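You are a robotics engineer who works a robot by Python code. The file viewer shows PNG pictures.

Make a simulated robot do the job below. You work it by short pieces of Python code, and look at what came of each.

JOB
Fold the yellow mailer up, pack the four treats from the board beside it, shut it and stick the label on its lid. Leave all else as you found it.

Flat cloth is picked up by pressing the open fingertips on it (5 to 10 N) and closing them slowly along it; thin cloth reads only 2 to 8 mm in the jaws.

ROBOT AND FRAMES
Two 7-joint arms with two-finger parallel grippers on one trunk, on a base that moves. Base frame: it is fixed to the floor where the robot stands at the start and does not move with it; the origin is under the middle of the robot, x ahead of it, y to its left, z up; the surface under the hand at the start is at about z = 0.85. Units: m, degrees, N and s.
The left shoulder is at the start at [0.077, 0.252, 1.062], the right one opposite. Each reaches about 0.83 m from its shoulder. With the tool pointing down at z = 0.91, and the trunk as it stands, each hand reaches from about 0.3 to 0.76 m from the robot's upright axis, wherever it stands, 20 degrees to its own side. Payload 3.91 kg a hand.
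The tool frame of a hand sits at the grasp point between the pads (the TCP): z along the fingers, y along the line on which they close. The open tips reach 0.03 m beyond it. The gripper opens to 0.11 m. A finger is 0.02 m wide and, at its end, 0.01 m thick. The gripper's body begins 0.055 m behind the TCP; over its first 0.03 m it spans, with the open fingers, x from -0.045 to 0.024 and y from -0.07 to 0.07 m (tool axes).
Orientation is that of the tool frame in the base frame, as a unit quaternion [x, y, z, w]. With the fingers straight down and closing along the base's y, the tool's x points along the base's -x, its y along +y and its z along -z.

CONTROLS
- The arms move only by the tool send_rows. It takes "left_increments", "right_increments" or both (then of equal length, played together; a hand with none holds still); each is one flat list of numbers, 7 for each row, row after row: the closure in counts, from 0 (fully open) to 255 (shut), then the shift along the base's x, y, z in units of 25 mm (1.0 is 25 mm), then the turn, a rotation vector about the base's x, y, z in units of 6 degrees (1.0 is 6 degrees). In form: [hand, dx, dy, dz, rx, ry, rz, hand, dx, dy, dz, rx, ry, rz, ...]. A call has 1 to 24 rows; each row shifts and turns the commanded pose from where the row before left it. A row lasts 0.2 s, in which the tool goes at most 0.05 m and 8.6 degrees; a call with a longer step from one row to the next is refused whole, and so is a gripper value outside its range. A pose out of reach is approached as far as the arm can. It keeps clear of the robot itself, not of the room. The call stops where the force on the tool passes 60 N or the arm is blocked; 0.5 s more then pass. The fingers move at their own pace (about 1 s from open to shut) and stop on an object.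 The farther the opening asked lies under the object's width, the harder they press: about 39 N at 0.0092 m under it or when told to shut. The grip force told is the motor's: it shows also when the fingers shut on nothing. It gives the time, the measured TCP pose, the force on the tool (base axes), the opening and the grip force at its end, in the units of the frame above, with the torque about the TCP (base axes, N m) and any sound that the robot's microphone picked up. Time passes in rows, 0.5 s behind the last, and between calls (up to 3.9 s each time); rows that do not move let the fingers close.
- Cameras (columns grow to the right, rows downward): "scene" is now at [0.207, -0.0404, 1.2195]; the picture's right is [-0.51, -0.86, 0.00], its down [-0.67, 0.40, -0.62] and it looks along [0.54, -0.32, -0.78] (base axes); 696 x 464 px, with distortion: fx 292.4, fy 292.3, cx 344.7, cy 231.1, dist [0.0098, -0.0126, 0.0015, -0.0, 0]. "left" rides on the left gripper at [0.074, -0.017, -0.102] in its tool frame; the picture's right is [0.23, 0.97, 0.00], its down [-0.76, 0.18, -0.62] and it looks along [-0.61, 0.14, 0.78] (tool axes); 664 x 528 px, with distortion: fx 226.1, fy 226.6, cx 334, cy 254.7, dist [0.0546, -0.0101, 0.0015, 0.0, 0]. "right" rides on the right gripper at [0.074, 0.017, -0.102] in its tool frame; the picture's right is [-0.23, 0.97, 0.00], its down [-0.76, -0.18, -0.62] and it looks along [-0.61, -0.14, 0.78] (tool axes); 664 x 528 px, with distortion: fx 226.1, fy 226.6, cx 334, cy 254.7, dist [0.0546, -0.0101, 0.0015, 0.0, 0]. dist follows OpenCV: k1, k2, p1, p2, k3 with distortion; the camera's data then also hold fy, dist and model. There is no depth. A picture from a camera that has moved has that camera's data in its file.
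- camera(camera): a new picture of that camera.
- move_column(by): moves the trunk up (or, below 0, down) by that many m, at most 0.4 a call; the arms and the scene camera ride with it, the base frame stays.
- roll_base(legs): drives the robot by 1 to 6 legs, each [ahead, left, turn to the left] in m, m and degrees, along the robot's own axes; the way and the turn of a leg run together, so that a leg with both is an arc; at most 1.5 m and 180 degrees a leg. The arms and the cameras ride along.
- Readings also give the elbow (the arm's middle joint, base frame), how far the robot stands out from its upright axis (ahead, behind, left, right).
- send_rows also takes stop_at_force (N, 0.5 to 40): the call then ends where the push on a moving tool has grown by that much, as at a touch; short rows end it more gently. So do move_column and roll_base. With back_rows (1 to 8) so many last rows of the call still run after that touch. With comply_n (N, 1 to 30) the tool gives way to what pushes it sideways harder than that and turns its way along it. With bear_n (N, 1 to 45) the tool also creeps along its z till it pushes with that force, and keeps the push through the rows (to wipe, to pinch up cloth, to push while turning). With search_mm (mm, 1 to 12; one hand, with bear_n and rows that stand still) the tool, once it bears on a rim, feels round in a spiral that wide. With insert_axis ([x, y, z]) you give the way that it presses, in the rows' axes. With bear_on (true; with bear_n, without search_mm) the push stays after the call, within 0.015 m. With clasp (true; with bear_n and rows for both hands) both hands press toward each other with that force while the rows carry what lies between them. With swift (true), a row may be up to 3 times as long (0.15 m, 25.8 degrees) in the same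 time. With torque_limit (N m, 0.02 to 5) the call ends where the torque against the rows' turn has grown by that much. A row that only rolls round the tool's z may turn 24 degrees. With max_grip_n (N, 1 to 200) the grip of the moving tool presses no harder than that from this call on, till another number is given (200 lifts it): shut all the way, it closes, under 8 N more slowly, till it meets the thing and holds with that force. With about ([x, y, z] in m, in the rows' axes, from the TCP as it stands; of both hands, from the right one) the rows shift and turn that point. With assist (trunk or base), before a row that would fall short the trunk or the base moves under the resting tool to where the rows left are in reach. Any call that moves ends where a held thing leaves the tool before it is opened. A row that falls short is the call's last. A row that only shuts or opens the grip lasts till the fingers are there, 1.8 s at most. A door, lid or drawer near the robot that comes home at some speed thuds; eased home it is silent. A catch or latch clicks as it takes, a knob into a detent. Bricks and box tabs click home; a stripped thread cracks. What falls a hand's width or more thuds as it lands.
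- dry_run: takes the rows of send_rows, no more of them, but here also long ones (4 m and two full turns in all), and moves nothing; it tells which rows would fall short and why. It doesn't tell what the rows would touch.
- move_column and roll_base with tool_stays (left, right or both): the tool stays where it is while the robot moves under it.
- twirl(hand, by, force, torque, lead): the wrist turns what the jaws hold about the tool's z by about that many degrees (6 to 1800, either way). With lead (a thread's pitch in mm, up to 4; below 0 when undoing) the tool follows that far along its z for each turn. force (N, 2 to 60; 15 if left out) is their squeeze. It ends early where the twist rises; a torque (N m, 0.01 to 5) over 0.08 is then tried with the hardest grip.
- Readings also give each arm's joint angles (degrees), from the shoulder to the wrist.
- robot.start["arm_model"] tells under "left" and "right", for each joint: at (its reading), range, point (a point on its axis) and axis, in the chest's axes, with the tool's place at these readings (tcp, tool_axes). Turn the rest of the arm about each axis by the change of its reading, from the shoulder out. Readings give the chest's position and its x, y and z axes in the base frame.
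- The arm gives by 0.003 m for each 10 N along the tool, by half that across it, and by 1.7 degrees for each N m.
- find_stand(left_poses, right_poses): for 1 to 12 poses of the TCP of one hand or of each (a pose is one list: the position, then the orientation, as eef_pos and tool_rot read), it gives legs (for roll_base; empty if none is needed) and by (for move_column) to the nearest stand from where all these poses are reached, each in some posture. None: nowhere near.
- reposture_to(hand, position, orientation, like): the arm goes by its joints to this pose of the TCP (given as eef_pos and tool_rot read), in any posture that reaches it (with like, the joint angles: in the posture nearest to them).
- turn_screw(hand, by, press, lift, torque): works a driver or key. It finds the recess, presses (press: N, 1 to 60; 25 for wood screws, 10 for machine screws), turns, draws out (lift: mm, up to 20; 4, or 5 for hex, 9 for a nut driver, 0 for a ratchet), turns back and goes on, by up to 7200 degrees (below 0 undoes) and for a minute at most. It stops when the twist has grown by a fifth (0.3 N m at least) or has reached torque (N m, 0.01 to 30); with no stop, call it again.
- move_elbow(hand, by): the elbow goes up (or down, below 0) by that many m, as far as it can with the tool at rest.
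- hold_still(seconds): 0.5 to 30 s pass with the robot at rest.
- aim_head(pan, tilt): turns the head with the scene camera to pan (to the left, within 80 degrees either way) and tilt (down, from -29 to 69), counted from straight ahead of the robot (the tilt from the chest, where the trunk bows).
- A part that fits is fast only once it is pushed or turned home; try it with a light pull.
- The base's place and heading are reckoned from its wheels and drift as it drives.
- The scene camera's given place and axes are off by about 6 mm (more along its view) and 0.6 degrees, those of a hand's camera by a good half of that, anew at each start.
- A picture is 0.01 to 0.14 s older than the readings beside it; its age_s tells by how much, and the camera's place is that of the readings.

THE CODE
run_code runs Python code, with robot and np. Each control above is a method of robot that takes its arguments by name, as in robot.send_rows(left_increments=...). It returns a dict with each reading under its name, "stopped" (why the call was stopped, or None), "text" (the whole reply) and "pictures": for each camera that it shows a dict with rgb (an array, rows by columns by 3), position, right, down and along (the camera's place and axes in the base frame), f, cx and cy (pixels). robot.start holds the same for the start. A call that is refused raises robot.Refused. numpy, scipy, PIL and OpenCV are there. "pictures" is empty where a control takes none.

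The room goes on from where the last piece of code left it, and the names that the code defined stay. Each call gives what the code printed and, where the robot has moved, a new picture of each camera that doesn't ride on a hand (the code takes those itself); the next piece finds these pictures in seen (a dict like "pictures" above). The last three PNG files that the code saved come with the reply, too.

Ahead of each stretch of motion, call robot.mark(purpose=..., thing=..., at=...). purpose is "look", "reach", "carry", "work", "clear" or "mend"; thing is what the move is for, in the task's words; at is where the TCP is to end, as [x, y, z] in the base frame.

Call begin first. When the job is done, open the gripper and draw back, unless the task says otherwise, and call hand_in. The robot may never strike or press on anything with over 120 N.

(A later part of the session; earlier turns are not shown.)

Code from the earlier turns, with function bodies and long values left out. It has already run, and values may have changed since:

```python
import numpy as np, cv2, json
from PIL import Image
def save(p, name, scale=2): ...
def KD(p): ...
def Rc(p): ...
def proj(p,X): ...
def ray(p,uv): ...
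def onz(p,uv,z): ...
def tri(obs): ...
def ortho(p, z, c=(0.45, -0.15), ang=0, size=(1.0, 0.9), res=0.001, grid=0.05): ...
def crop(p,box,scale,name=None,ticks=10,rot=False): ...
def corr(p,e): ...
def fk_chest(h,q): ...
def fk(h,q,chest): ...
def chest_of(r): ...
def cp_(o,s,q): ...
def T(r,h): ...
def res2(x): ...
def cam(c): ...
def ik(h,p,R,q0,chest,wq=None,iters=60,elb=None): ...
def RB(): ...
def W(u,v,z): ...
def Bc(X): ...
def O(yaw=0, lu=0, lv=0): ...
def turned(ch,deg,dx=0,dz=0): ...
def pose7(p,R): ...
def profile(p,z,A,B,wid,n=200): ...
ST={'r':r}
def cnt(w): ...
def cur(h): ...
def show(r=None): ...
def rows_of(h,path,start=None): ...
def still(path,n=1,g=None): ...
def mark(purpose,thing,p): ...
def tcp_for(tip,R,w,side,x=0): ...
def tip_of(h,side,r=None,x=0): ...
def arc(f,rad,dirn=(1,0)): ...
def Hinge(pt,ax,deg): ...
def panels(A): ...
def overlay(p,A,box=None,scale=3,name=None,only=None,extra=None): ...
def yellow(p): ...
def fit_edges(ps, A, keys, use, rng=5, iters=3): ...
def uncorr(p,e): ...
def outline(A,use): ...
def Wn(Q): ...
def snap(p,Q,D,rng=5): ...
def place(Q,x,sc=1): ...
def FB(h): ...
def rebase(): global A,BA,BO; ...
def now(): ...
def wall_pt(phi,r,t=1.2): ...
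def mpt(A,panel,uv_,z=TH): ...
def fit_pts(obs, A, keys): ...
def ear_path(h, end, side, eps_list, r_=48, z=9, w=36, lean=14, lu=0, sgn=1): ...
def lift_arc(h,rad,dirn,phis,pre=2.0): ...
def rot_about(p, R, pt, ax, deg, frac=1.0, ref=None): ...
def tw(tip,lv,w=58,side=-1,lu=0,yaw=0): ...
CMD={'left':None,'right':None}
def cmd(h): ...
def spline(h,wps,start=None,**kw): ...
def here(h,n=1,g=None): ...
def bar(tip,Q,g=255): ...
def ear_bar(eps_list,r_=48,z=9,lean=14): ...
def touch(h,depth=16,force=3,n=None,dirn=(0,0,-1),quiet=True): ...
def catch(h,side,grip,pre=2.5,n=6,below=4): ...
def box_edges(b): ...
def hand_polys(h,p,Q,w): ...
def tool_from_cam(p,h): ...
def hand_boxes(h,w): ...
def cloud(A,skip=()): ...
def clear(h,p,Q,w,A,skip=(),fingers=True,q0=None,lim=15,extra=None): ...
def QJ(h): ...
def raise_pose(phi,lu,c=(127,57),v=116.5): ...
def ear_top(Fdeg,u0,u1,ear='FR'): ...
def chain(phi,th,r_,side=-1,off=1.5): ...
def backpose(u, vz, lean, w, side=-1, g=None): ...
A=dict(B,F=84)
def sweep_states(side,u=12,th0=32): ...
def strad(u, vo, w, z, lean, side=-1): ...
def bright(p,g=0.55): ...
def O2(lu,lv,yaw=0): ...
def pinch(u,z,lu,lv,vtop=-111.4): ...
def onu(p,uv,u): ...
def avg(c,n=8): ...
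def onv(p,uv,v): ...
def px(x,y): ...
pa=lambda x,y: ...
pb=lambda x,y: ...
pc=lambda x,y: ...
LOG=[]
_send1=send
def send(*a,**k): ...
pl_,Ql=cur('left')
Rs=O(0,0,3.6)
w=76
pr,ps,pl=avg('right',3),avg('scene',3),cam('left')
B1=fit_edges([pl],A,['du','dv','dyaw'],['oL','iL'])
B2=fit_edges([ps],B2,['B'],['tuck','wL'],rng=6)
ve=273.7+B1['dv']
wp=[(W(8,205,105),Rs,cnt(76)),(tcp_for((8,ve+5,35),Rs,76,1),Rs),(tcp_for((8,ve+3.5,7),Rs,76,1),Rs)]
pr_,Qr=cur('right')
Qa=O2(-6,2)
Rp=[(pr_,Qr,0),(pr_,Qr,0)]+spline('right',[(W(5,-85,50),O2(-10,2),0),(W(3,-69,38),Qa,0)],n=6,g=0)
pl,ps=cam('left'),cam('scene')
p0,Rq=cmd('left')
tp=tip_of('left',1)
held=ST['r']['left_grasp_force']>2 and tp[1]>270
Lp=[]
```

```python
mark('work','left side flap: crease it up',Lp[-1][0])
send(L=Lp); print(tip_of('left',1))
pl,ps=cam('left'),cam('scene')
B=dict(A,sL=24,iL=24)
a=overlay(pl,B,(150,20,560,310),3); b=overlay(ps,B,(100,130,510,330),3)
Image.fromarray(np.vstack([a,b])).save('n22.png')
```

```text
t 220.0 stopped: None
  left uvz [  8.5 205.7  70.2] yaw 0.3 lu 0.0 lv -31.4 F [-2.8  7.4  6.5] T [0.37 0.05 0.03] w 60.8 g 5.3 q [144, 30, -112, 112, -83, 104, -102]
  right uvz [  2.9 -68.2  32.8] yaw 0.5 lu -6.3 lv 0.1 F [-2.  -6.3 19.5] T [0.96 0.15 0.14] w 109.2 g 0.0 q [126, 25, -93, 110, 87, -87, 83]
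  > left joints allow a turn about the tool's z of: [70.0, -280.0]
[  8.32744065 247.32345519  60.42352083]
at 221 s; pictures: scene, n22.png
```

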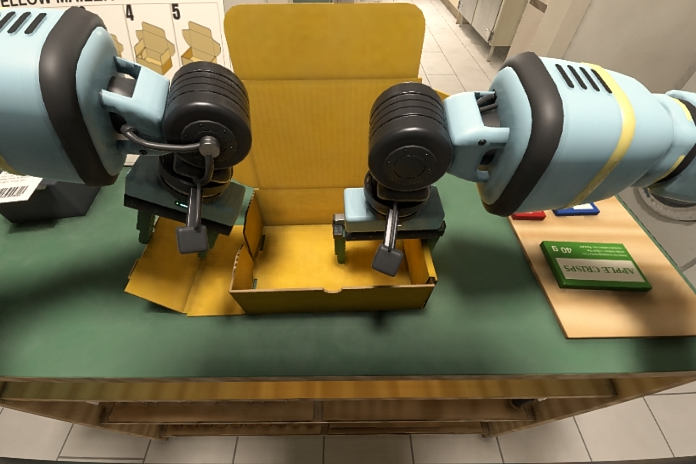

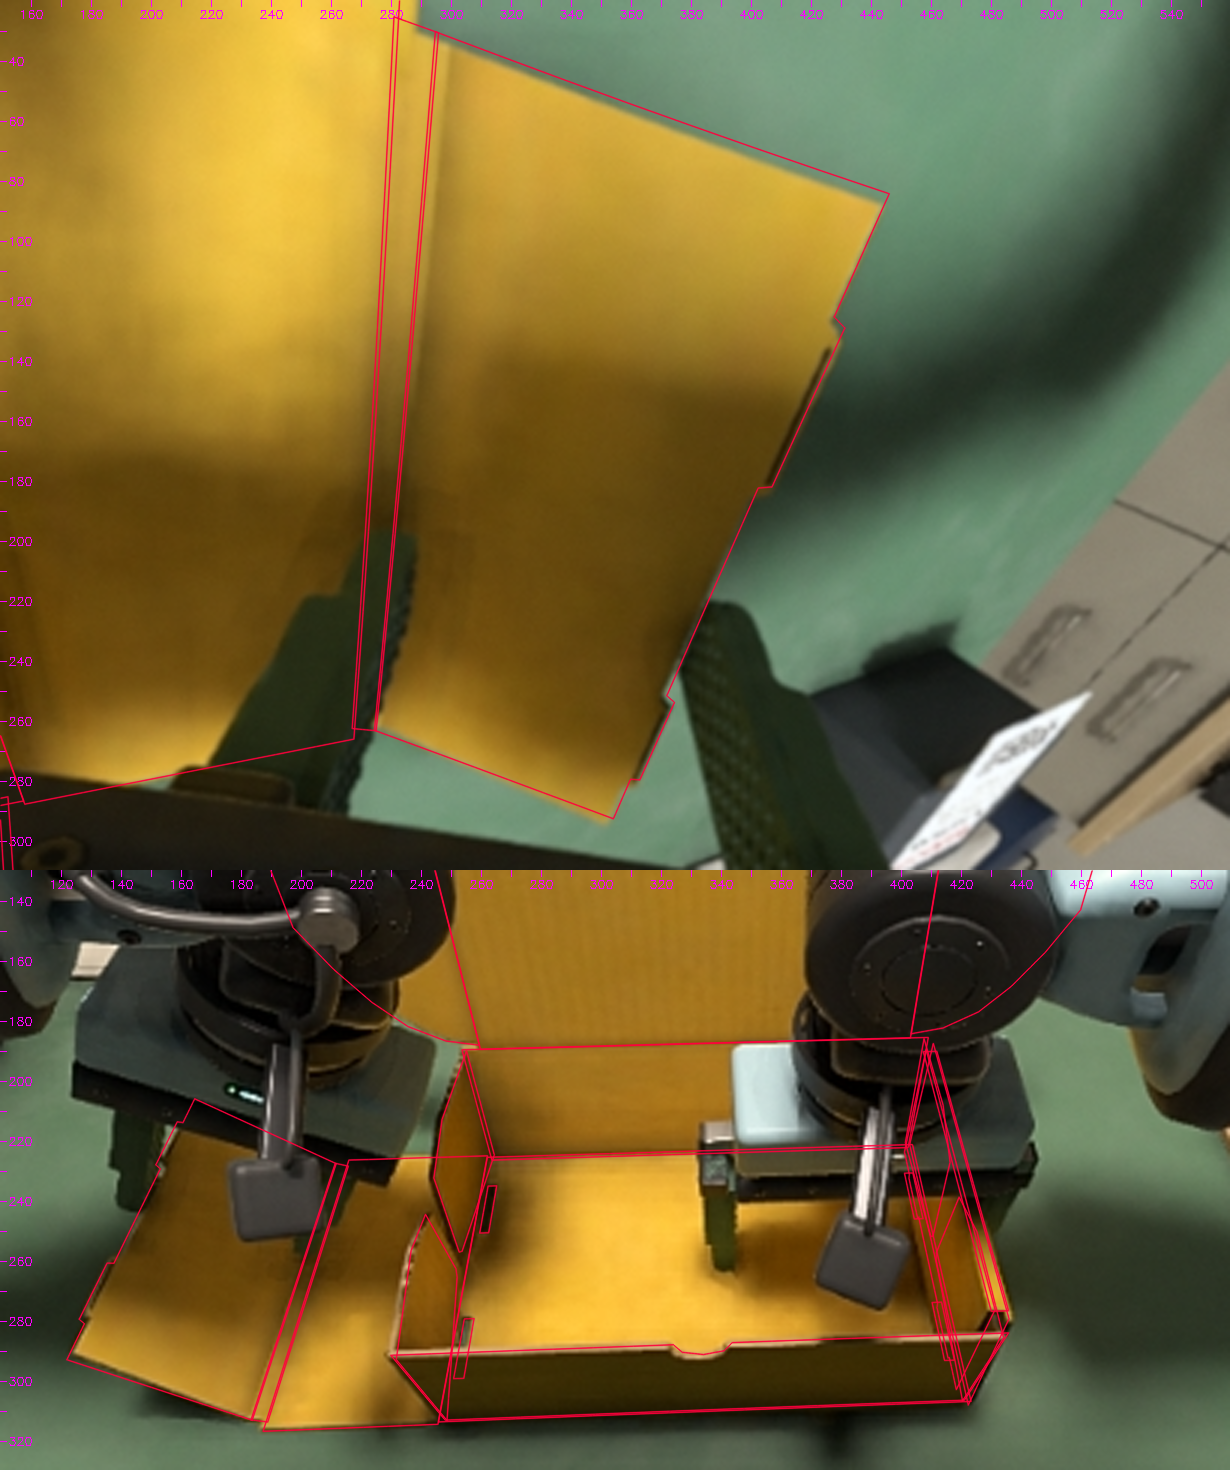

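```python
CMD['left']=None
p,Q=cur('left')
wp=[(W(8.5,207,76),O(0,0,-29),cnt(80)),(W(9,226,98),O(0,0,-16),255),backpose(10,(262,62),4,0,1),backpose(11,(280,42),16,0,1),backpose(12,(278,20),22,0,1)]
Lp=spline('left',wp,n=10)
Lp=[(p,Q,cnt(80))]+Lp
send(L=Lp,dry=True)
for a in Lp: print(np.round(Bc(a[0])),a[2],end=' | ')
mark('reach','left side wall of the mailer',Lp[-1][0])
send(L=Lp,max_grip_n=200)
pl,ps=cam('left'),cam('scene')
B=dict(A,sL=13,iL=13)
B=fit_edges([pl],B,['iL'],['iL'],rng=8); B=fit_edges([ps],dict(A,sL=13,iL=13),['iL'],['iL'],rng=6)
a=overlay(pl,B,(100,20,510,310),3); b=overlay(ps,B,(50,130,460,330),3)
Image.fromarray(np.vstack([a,b])).save('n23.png')
```

```text
dry 11 rows: every row is in reach
[  8. 206.  70.] 70.0 | [  9. 208.  78.] 255 | [  9. 217.  88.] 255 | [  9. 226.  98.] 255.0 | [  9. 241.  96.] 255.0 | [ 10. 255.  93.] 255.0 | [ 10. 269.  91.] 255.0 | [ 10. 282.  82.] 255.0 | [ 11. 294.  70.] 255.0 | [ 12. 297.  54.] 255.0 | [ 12. 297.  44.] 255.0 | t 227.5 stopped: None
  left uvz [ 13.2 296.4  41.7] yaw -0.2 lu -0.4 lv 23.2 F [-0.6 -0.4  0.8] T [-0.03 -0.02 -0.01] w 0.0 g 30.4 q [132, 72, -101, 114, -70, 72, -140]
  right uvz [  3.  -68.4  32.7] yaw 0.5 lu -6.1 lv 0.0 F [-2.8 -4.7 19.8] T [1.01 0.21 0.21] w 109.0 g 0.1 q [126, 25, -93, 110, 87, -87, 83]
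  > left joints allow a turn about the tool's z of: [30.0, -320.0]
{'iL': 2.7} n 21 med 0.6
{'iL': 3.64} n 45 med 0.41
at 228 s; pictures: scene, n23.png
```

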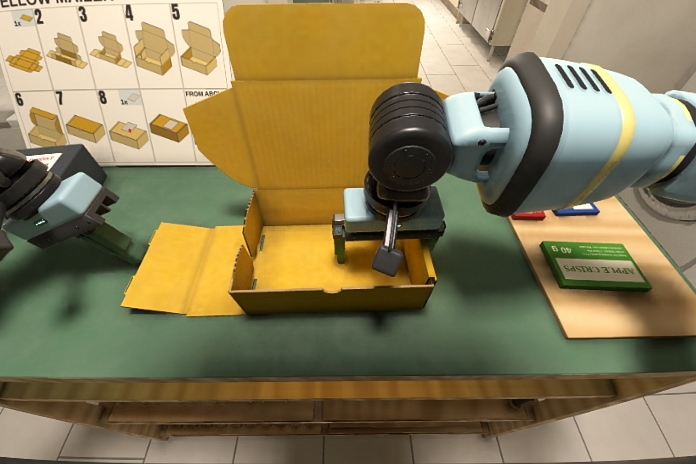

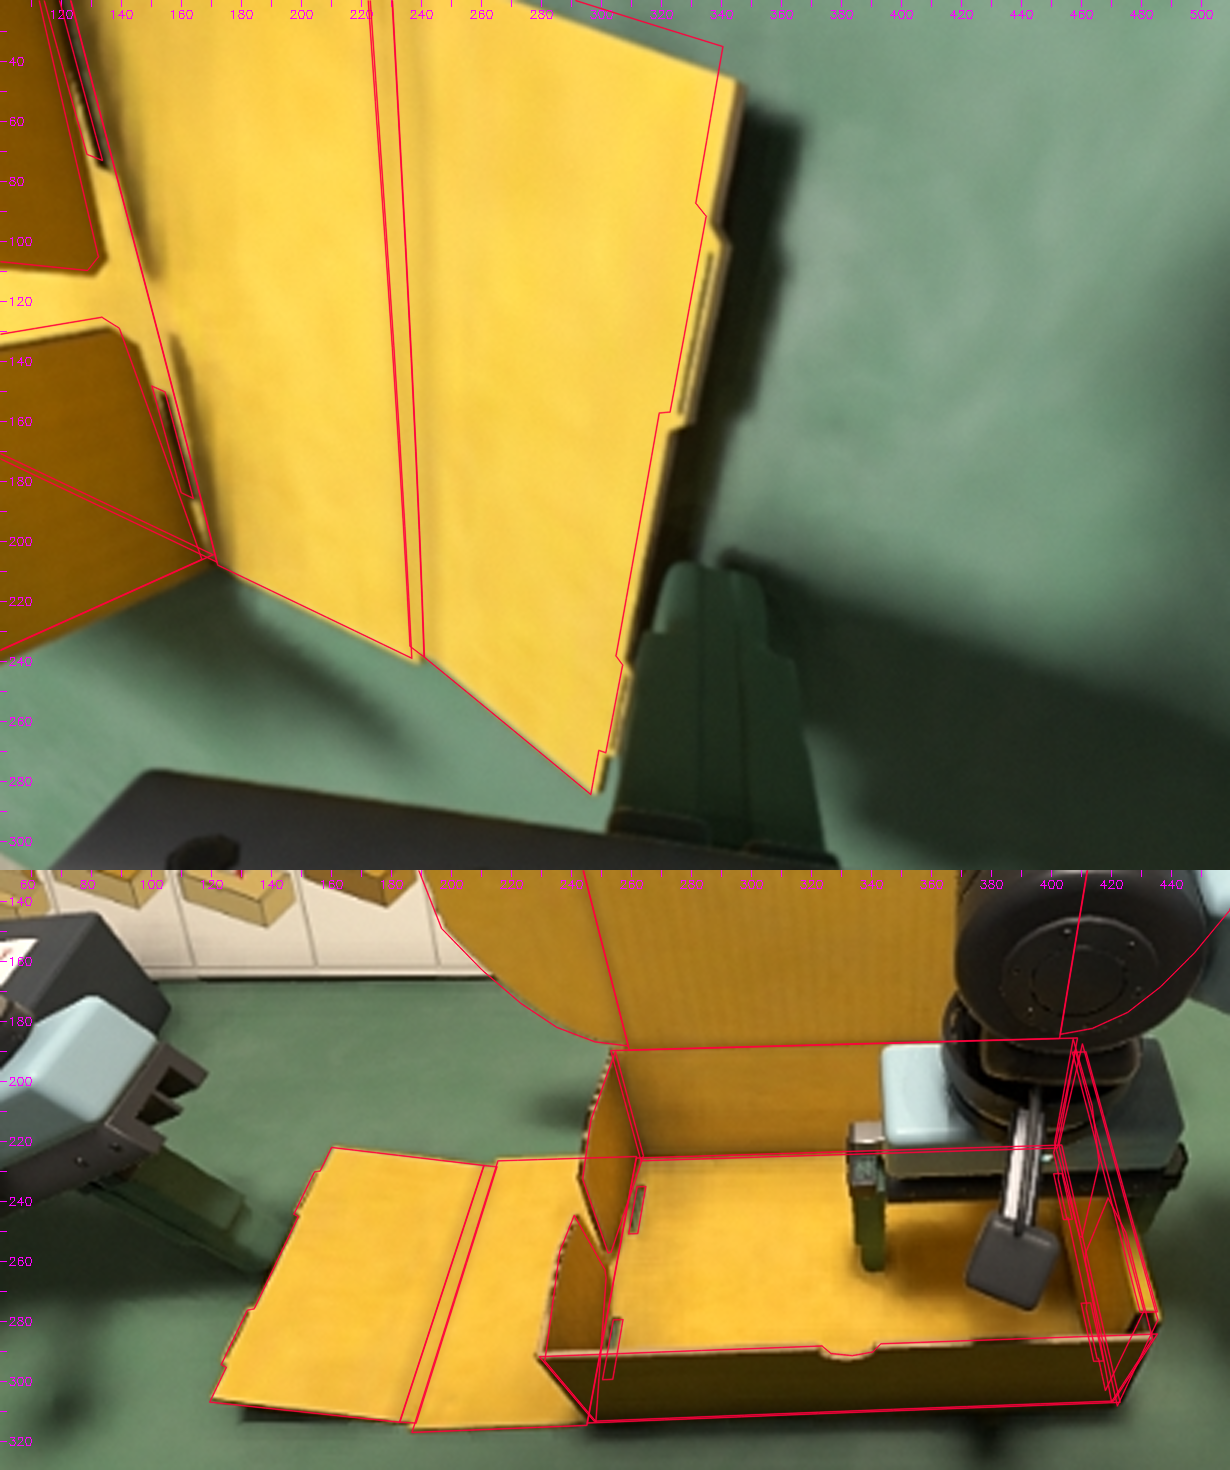

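```python
def bp(u,vz,lean,w,dv=1.5): return backpose(u,(vz[0]+dv,vz[1]),lean,w,1)
SS=[(0,16,bp(12,(272,13),25,0)),(0,16,bp(12,(268,11.5),27,0))]
for th,d,l in [(20,12,27),(28,13,26),(38,14,23),(50,15,20),(65,18,20)]:
    v,z=chain(0,th,73.7,1); SS.append((0,th,bp(12,(v-d*np.sin(np.radians(l)),z-d*np.cos(np.radians(l))),l,0)))
for phi,th,r_,lean,w in [(0,80,53,20,0),(10,84,52,19,0),(22,84,52,17,0),(35,84,51,15,10),(48,84,50,13,20),(60,84,50,11,30),(72,85,49,9,40),(83,86,48,8,48),(92,89,48,7,52)]:
    SS.append((phi,th,bp(12,chain(phi,th,r_,1),lean,w)))
for phi,th,(p,Q,g) in SS: print(phi,th,np.round(Bc(p)),g,end=' | ')
Lp=[s[2] for s in SS[:12]]
send(L=[s[2] for s in SS],dry=True)
mark('work','left side wall of the mailer: fold it up',SS[-1][2][0])
send(L=Lp)
pl,ps=cam('left'),cam('scene')
B=dict(A,oL=48,sL=42,iL=42)
a=overlay(pl,B,(100,20,510,310),3); b=overlay(ps,B,(50,130,460,330),3)
Image.fromarray(np.vstack([a,b])).save('n24.png')
```

```text
0 16 [ 12. 294.  36.] 255.0 | 0 16 [ 12. 291.  34.] 255.0 | 0 20 [ 12. 287.  37.] 255.0 | 0 28 [ 12. 282.  47.] 255.0 | 0 38 [ 12. 274.  58.] 255.0 | 0 50 [ 12. 263.  70.] 255.0 | 0 65 [ 12. 245.  79.] 255.0 | 0 80 [ 12. 229.  82.] 255.0 | 10 84 [ 12. 214.  96.] 255.0 | 22 84 [ 12. 197. 111.] 255.0 | 35 84 [ 12. 180. 121.] 232.0 | 48 84 [ 12. 163. 126.] 209.0 | 60 84 [ 12. 145. 128.] 185.0 | 72 85 [ 12. 129. 124.] 162.0 | 83 86 [ 12. 115. 116.] 144.0 | 92 89 [ 12. 102. 107.] 134.0 | dry 16 rows: every row is in reach
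t 230.7 stopped: None
  left uvz [ 14.4 162.3 123.7] yaw -0.7 lu 0.1 lv 14.3 F [-0.2  1.8  1.8] T [ 0.02 -0.05  0.01] w 20.0 g 0.1 q [144, 49, -98, 113, -68, 78, -115]
  right uvz [  3.  -68.2  32.8] yaw 0.4 lu -6.1 lv -0.1 F [-3.1 -5.2 19.7] T [0.97 0.24 0.15] w 108.9 g 0.1 q [127, 25, -92, 110, 87, -87, 83]
  > left joints allow a turn about the tool's z of: [60.0, -300.0]
at 231 s; pictures: scene, n24.png
```

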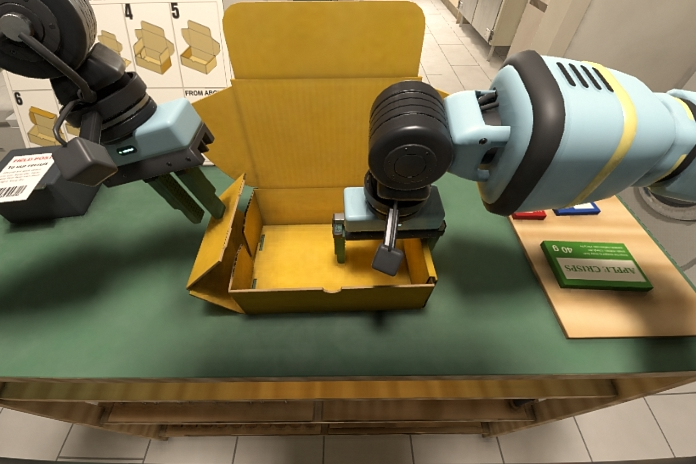

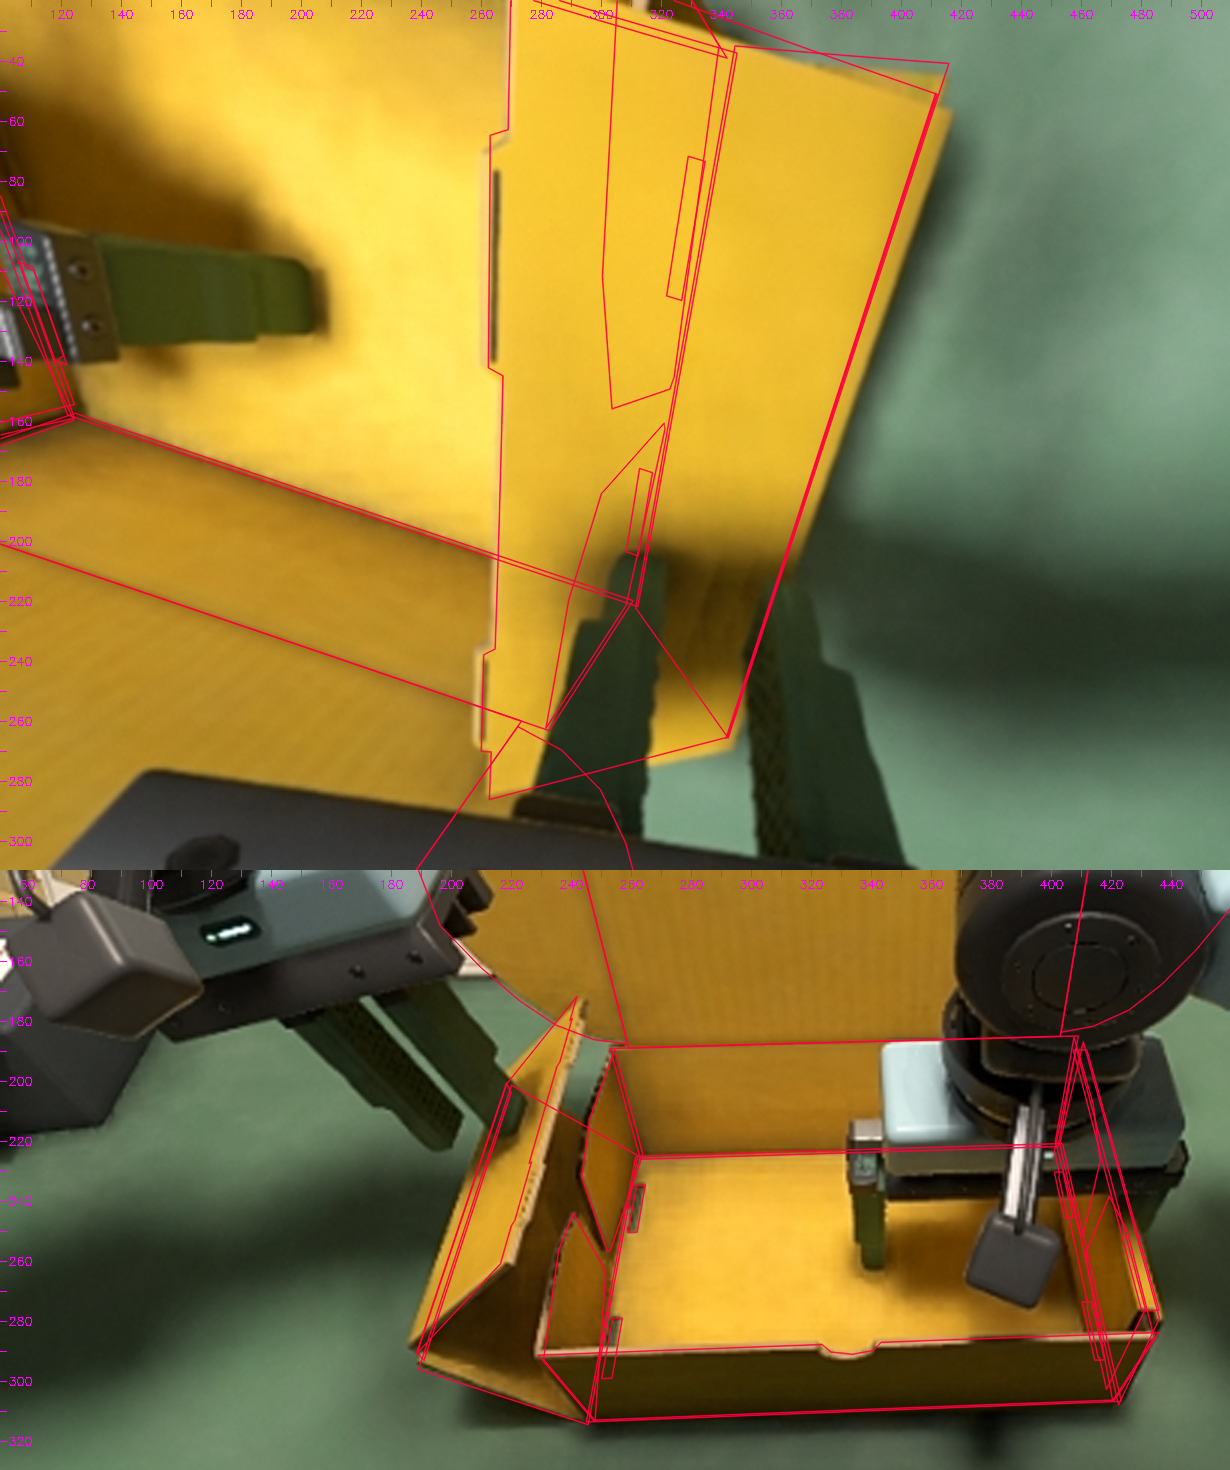

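```python
Lp=[s[2] for s in SS[12:]]
Lp=[(cmd('left')[0]*0.5+Lp[0][0]*0.5,Lp[0][1],197)]+Lp
send(L=Lp)
pl,ps=cam('left'),cam('scene')
B=dict(A,oL=90,sL=46,iL=46,FL=90,BL=90)
a=overlay(pl,B,(100,20,510,310),3); b=overlay(ps,B,(80,130,490,330),3)
Image.fromarray(np.vstack([a,b])).save('n25.png')
```

```text
t 232.1 stopped: None
  left uvz [ 12.5 101.3 104.9] yaw -0.6 lu 0.0 lv 8.0 F [0.3 0.8 1.6] T [-0.03  0.01  0.03] w 52.7 g 0.0 q [143, 36, -101, 111, -71, 78, -106]
  right uvz [  3.1 -68.3  32.7] yaw 0.5 lu -6.2 lv 0.0 F [-1.9 -4.3 19.4] T [0.97 0.19 0.17] w 109.0 g 0.1 q [127, 25, -92, 110, 87, -87, 83]
  > left joints allow a turn about the tool's z of: [70.0, -290.0]
at 232 s; pictures: scene, n25.png
```

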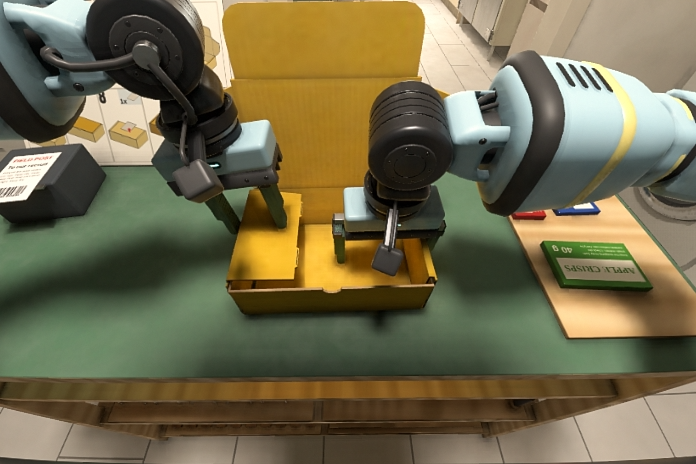

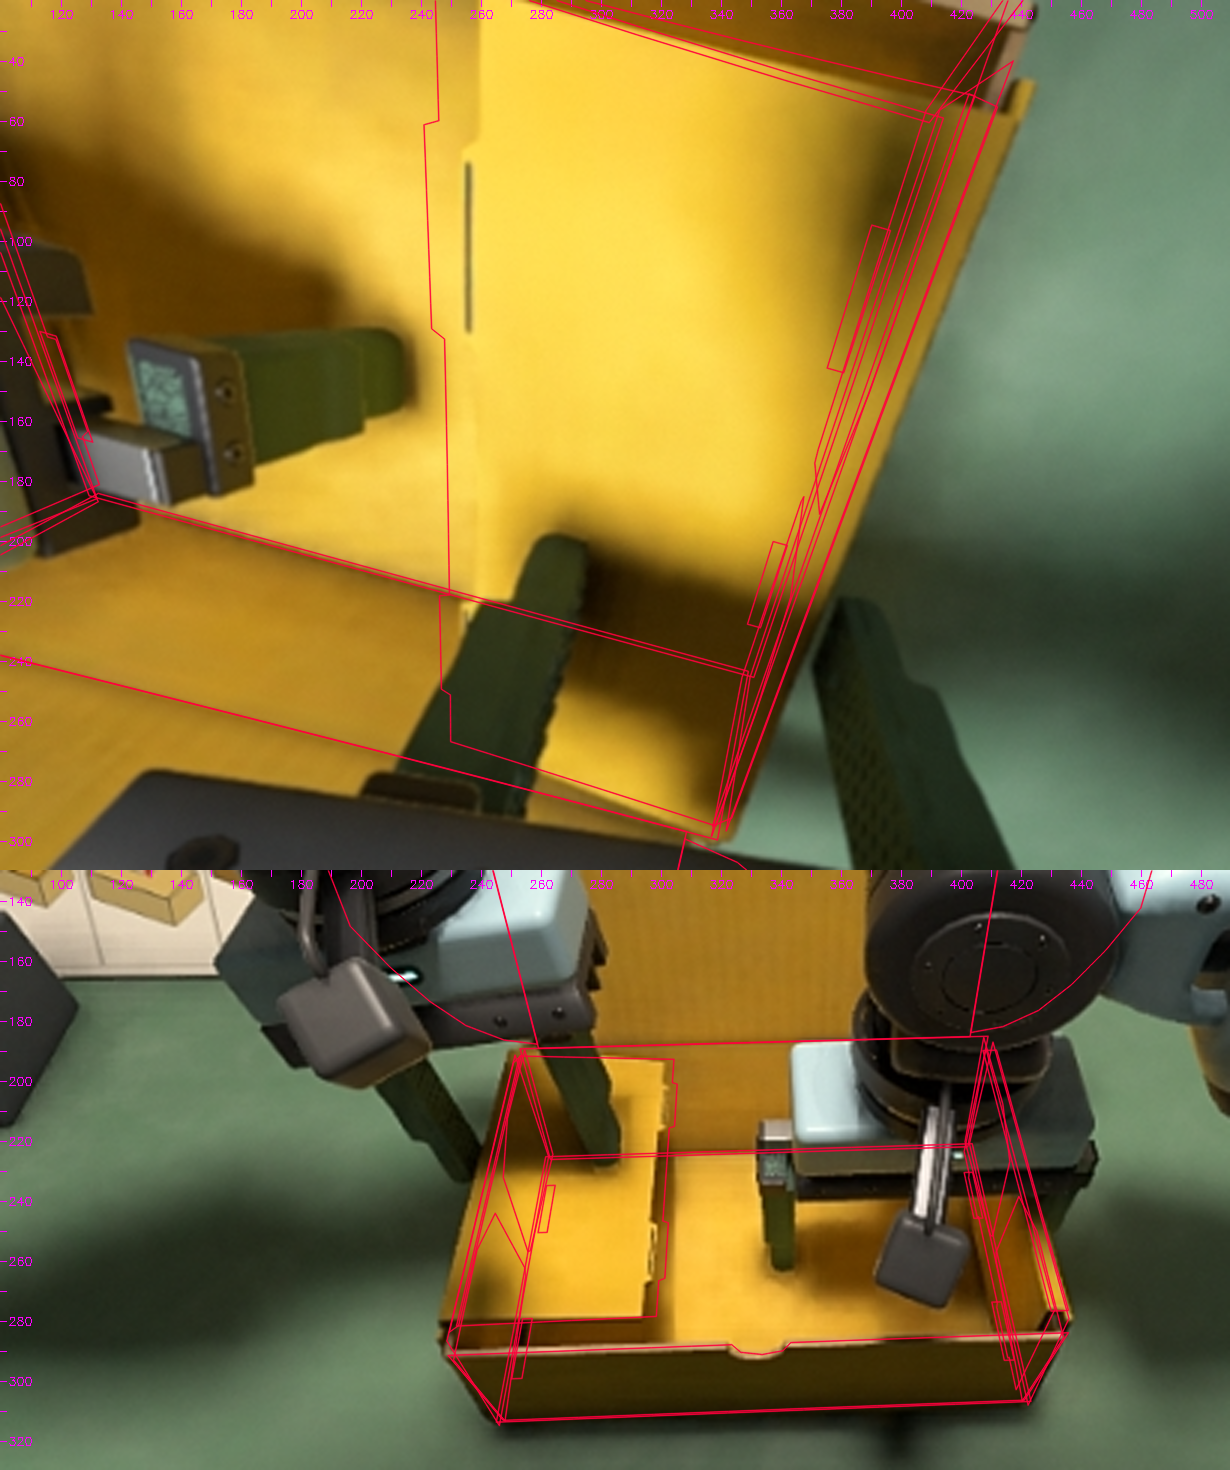

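```python
def pinchL(u,z,lu,lv,w,vtop,g=None):
    return W(u,vtop-w/2+(z-76)*np.tan(np.radians(lv)),z),O2(lu,lv),cnt(w) if g is None else g
st=[(51,97,5,0,123.5),(49,90,3,-2,123.2),(45,83,1.5,-4,122.7),(40,77,0,-7,122.2),(33,71,0,-10,121.8),(26,66,-.5,-14,121.4),(19,62,-1,-18,121.1),(14,58,-2,-22,120.8),(11,55,-3,-27,120.6)]
Lp=[pinchL(11,z,lu,lv,w,vt) for w,z,lv,lu,vt in st]+[pinchL(10,53,-31,-3.7,10.5,120.3,239)]
Lp=still(Lp,1)
send(L=Lp,dry=True)
mark('work','left side wall: roll its inner flap down and lock the tabs',Lp[-1][0])
send(L=Lp)
pl,ps=cam('left'),avg('scene',3)
crop(bright(pl,0.6),(280,100,510,320),5,'n26_l.png'); crop(bright(ps,0.6),(210,200,310,320),8,'n26_s.png');
```

```text
dry 11 rows: every row is in reach
t 234.4 stopped: None
  left uvz [ 10.  116.7  58.4] yaw -1.2 lu -31.1 lv -0.9 F [-0.9 11.4 21.7] T [-0.6   0.24 -0.24] w 9.7 g 16.5 q [145, 34, -112, 131, -113, 77, -78]
  right uvz [  3.  -68.3  32.8] yaw 0.3 lu -6.3 lv 0.0 F [-2.1 -7.  21.1] T [0.97 0.18 0.07] w 108.5 g 0.0 q [126, 25, -93, 110, 87, -87, 83]
  > left joints allow a turn about the tool's z of: [100.0, -270.0]
at 235 s; pictures: scene, n26_l.png, n26_s.png
```

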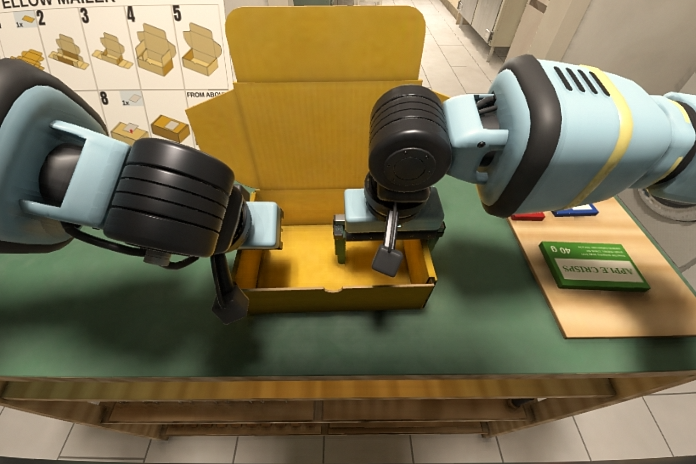

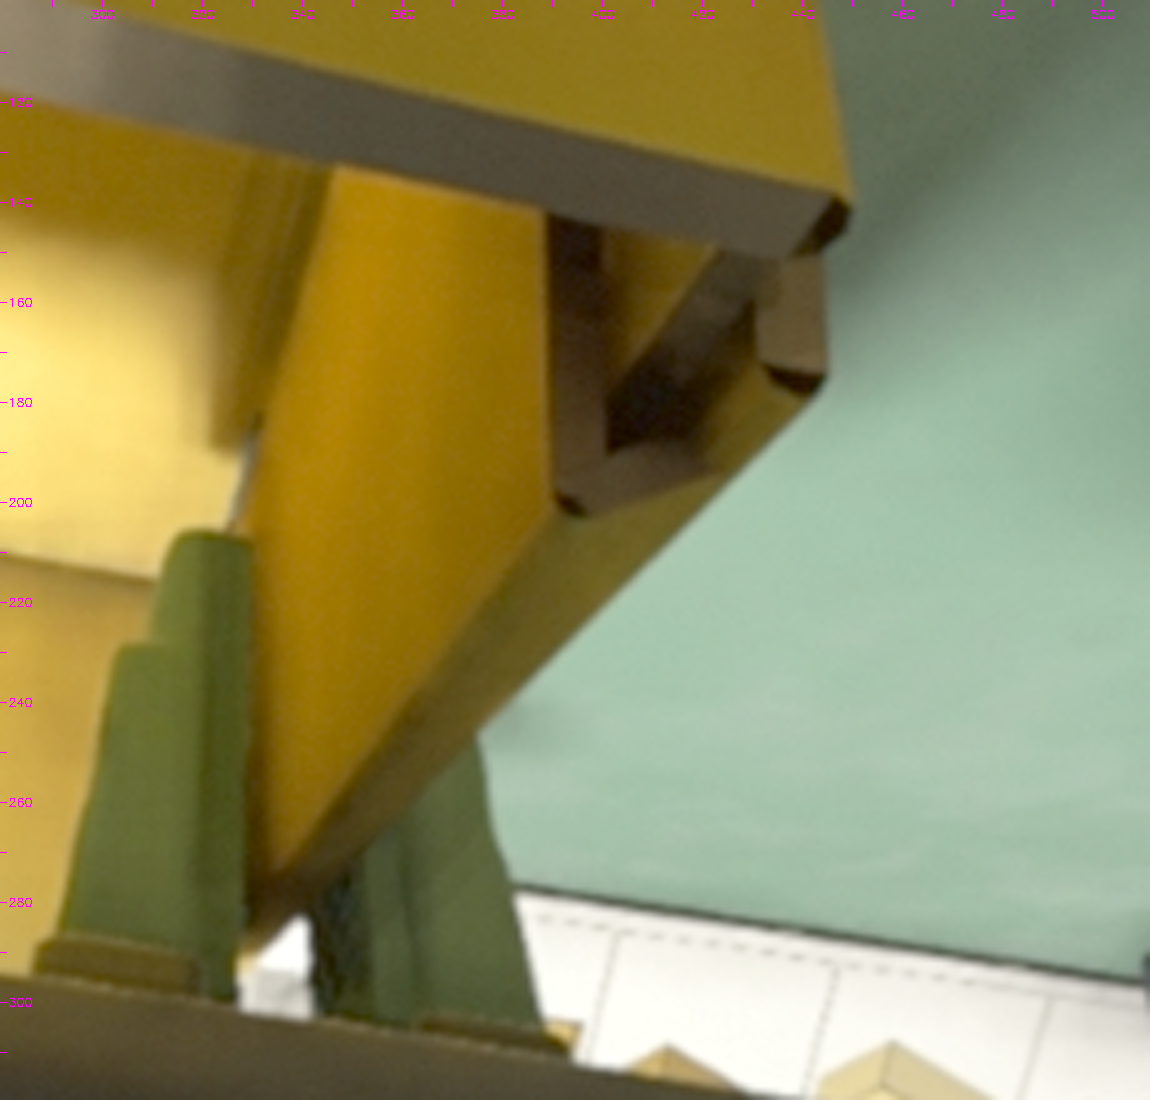

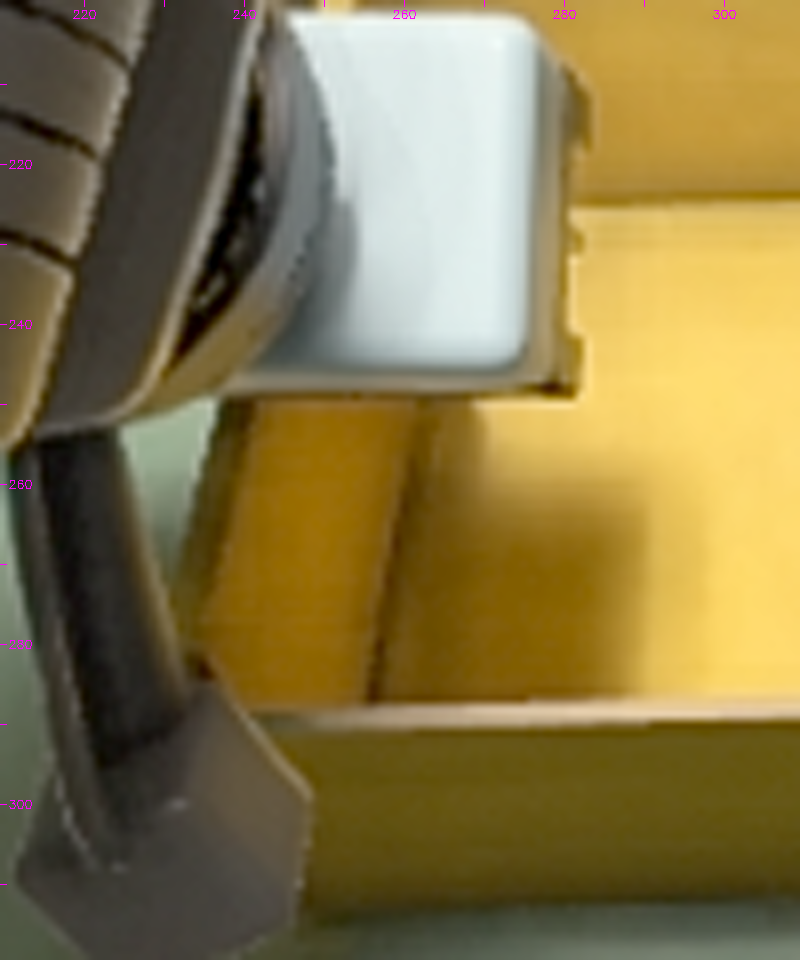

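```python
def PL(v,z,lu,lv,g): return (W(10,v,z),O2(lu,lv),g)
Lp=[PL(118,54,-31.5,-5.3,239),PL(118,52,-32,-5.4,231),PL(118.3,48,-32,-5.4,231),PL(118.6,44,-32,-5.3,231),PL(118.8,40,-32,-5.3,231),PL(118.8,36,-32,-5.3,231),PL(118.8,33,-32,-5.3,231),PL(118.8,30.5,-32,-5.3,231)]
Lp=still(Lp,2)
mark('work','left inner wall: press its top down',W(10,117,43))
r=send(L=Lp)
pl,ps=cam('left'),avg('scene',3)
crop(bright(pl,0.6),(280,140,510,320),5,'n27_l.png'); crop(bright(ps,0.6),(210,200,310,320),8,'n27_s.png');
print(r['text'][-300:])
```

```text
t 236.9 stopped: None
  left uvz [ 10.1 117.   42.3] yaw -0.8 lu -31.0 lv -3.2 F [-0.1  7.2 31.8] T [-0.35  1.13 -0.01] w 12.5 g 8.4 q [144, 32, -115, 131, -114, 77, -76]
  right uvz [  2.9 -68.4  32.7] yaw 0.3 lu -6.4 lv -0.1 F [-0.9 -5.  20.7] T [1.03 0.17 0.11] w 109.0 g 0.1 q [126, 25, -93, 110, 87, -87, 83]
  > left joints allow a turn about the tool's z of: [110.0, -270.0]
  > heard: click, click
  SOUND: ['heard: click, click']
ft (down, up): [-0.323, 0.191]
robot x, y, heading: [0.0309, -0.0032, -20.7]
stands out: [0.502, 0.313, 0.475, 0.423]
chest position: [0.0864, -0.0259, 1.0735]
chest axes: [[0.7926, -0.2989, -0.5316], [0.3529, 0.9356, 0.0002], [0.4973, -0.1878, 0.847]]
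head pan, tilt: [0.0, 49.9]
heard: click, click
at 237 s; pictures: scene, n27_l.png, n27_s.png
```

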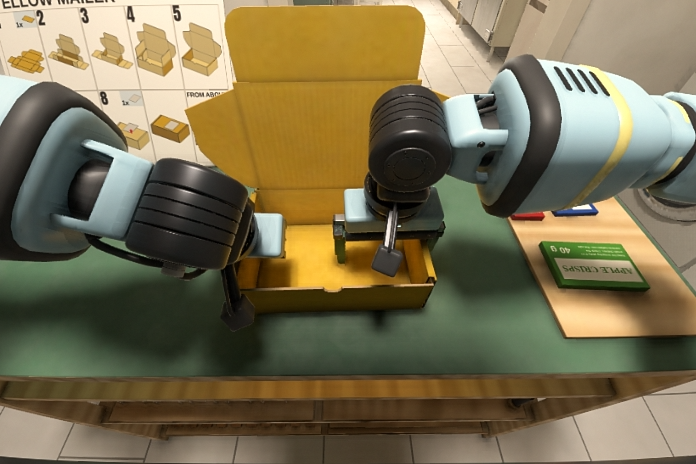

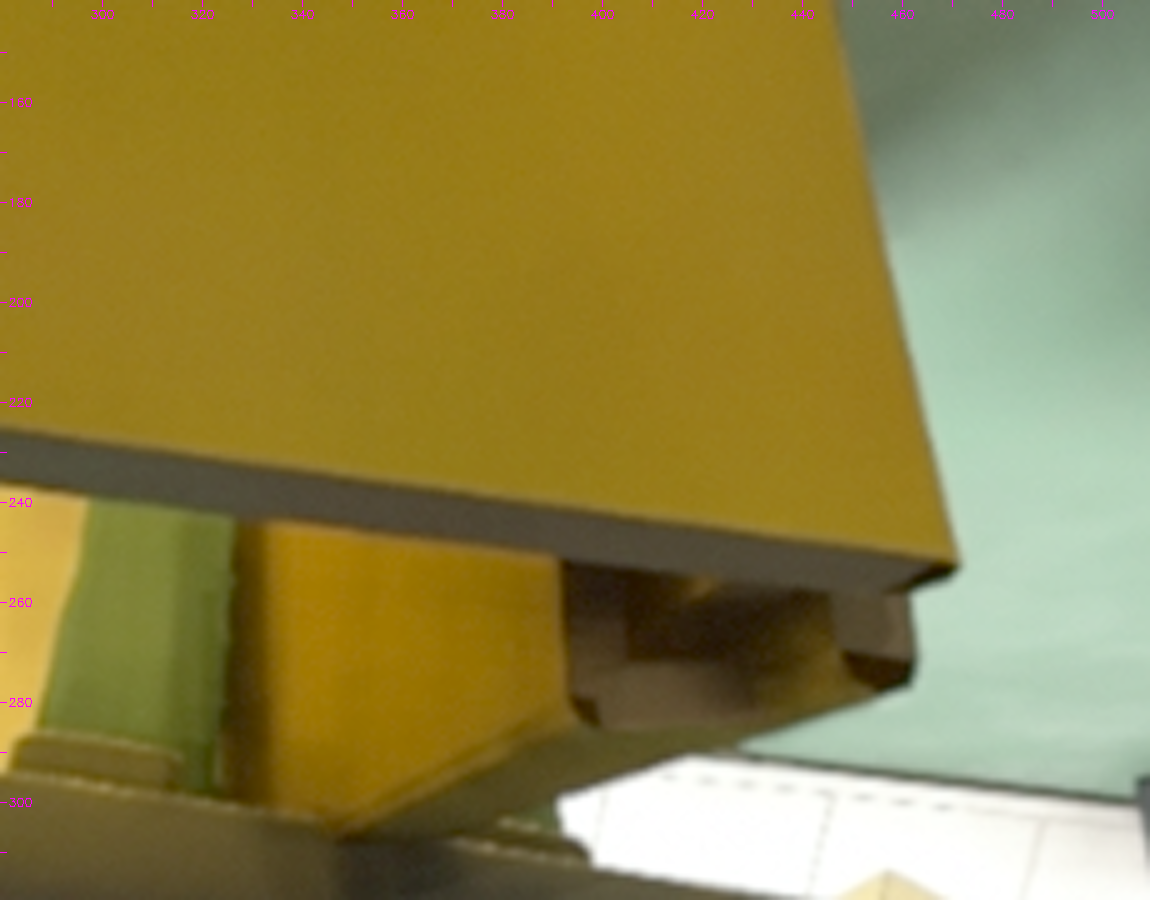

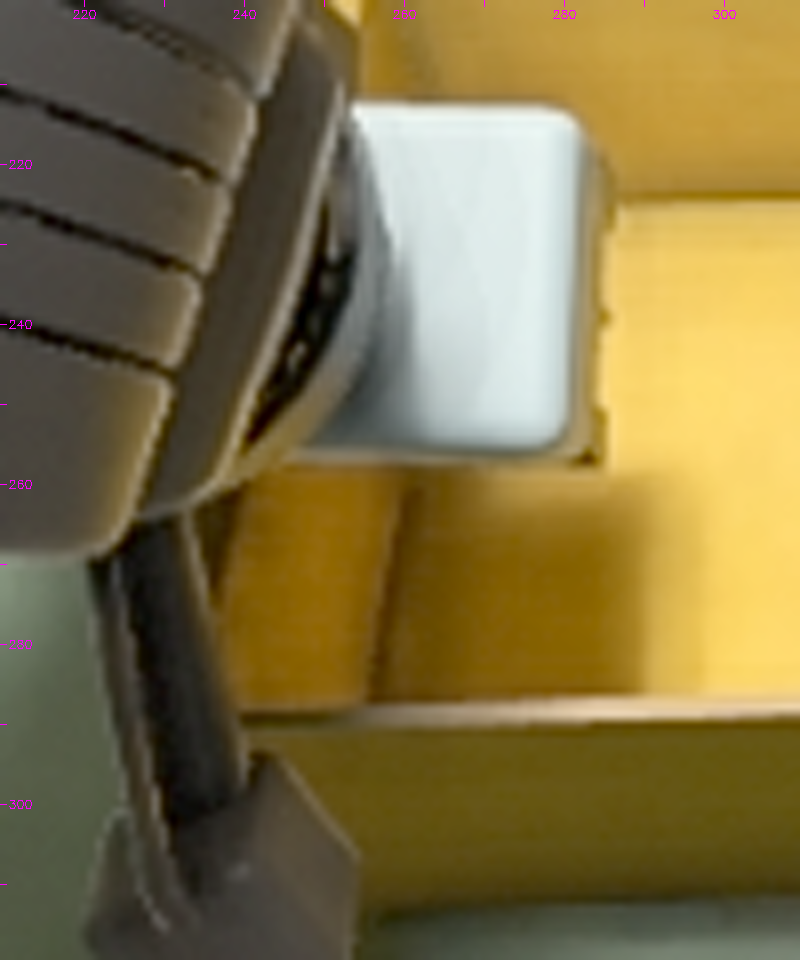

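```python
pl_,Ql=cmd('left')
Lw=[(W(10,117,44),O2(-31,-3),cnt(22)),(W(2,116.5,70),O2(-24,-1.5),cnt(22)),(W(-2,118,122),O2(-14,0)),(W(-10,170,150),O2(-10,4)),(W(-15,235,165),O2(-8,8))]
Lp=spline('left',Lw,n=10)
CMD['right']=None
Qp=O2(-4,3)
Rw=[(W(2,-72,60),O2(-6,1),0),(W(0,-95,100),O2(-5,2),cnt(60)),(W(-2,-108,125),Qp,255),(W(-2,-112,116),Qp,255)]
Rp=spline('right',Rw,n=8)
for a in Rp: print(np.round(Bc(a[0])),a[2],end=' | ')
Rp=[(p,Q,0 if Bc(p)[2]<62 else (cnt(62) if Bc(p)[2]<108 else 255)) for p,Q,g in Rp]
send(L=Lp,R=Rp,dry=True)
mark('reach','right side wall of the mailer: its top',Rp[-1][0])
send(L=Lp,R=Rp)
pr,ps=cam('right'),avg('scene',3)
crop(bright(pr,0.7),(230,20,430,310),4,'n28_r.png'); crop(bright(ps,0.8),(210,160,470,330),5,'n28_s.png');
```

```text
[  3. -70.  42.] 0 | [  2. -72.  58.] 0 | [  1. -79.  73.] 116.0 | [  1. -88.  87.] 116.0 | [ -0. -96. 101.] 255 | [  -1. -103.  116.] 255 | [  -2. -109.  122.] 255 | [  -2. -112.  116.] 255 | dry 10 rows: every row is in reach
t 239.4 stopped: None
  left uvz [-13.4 236.  161.2] yaw -0.5 lu -8.3 lv 9.1 F [ 0.8  0.1 -0.2] T [-0.02  0.    0.03] w 22.1 g 0.0 q [149, 61, -96, 123, -73, 86, -115]
  right uvz [  -0.2 -111.2  109.3] yaw -0.0 lu -3.6 lv 5.0 F [-0.1  2.1  7.8] T [ 0.01  0.06 -0.04] w 0.0 g 30.4 q [133, 29, -88, 110, 97, -98, 79]
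  > left joints allow a turn about the tool's z of: [60.0, -290.0]
  > right joints allow a turn about the tool's z of: [90.0, -250.0]
at 239 s; pictures: scene, n28_r.png, n28_s.png
```

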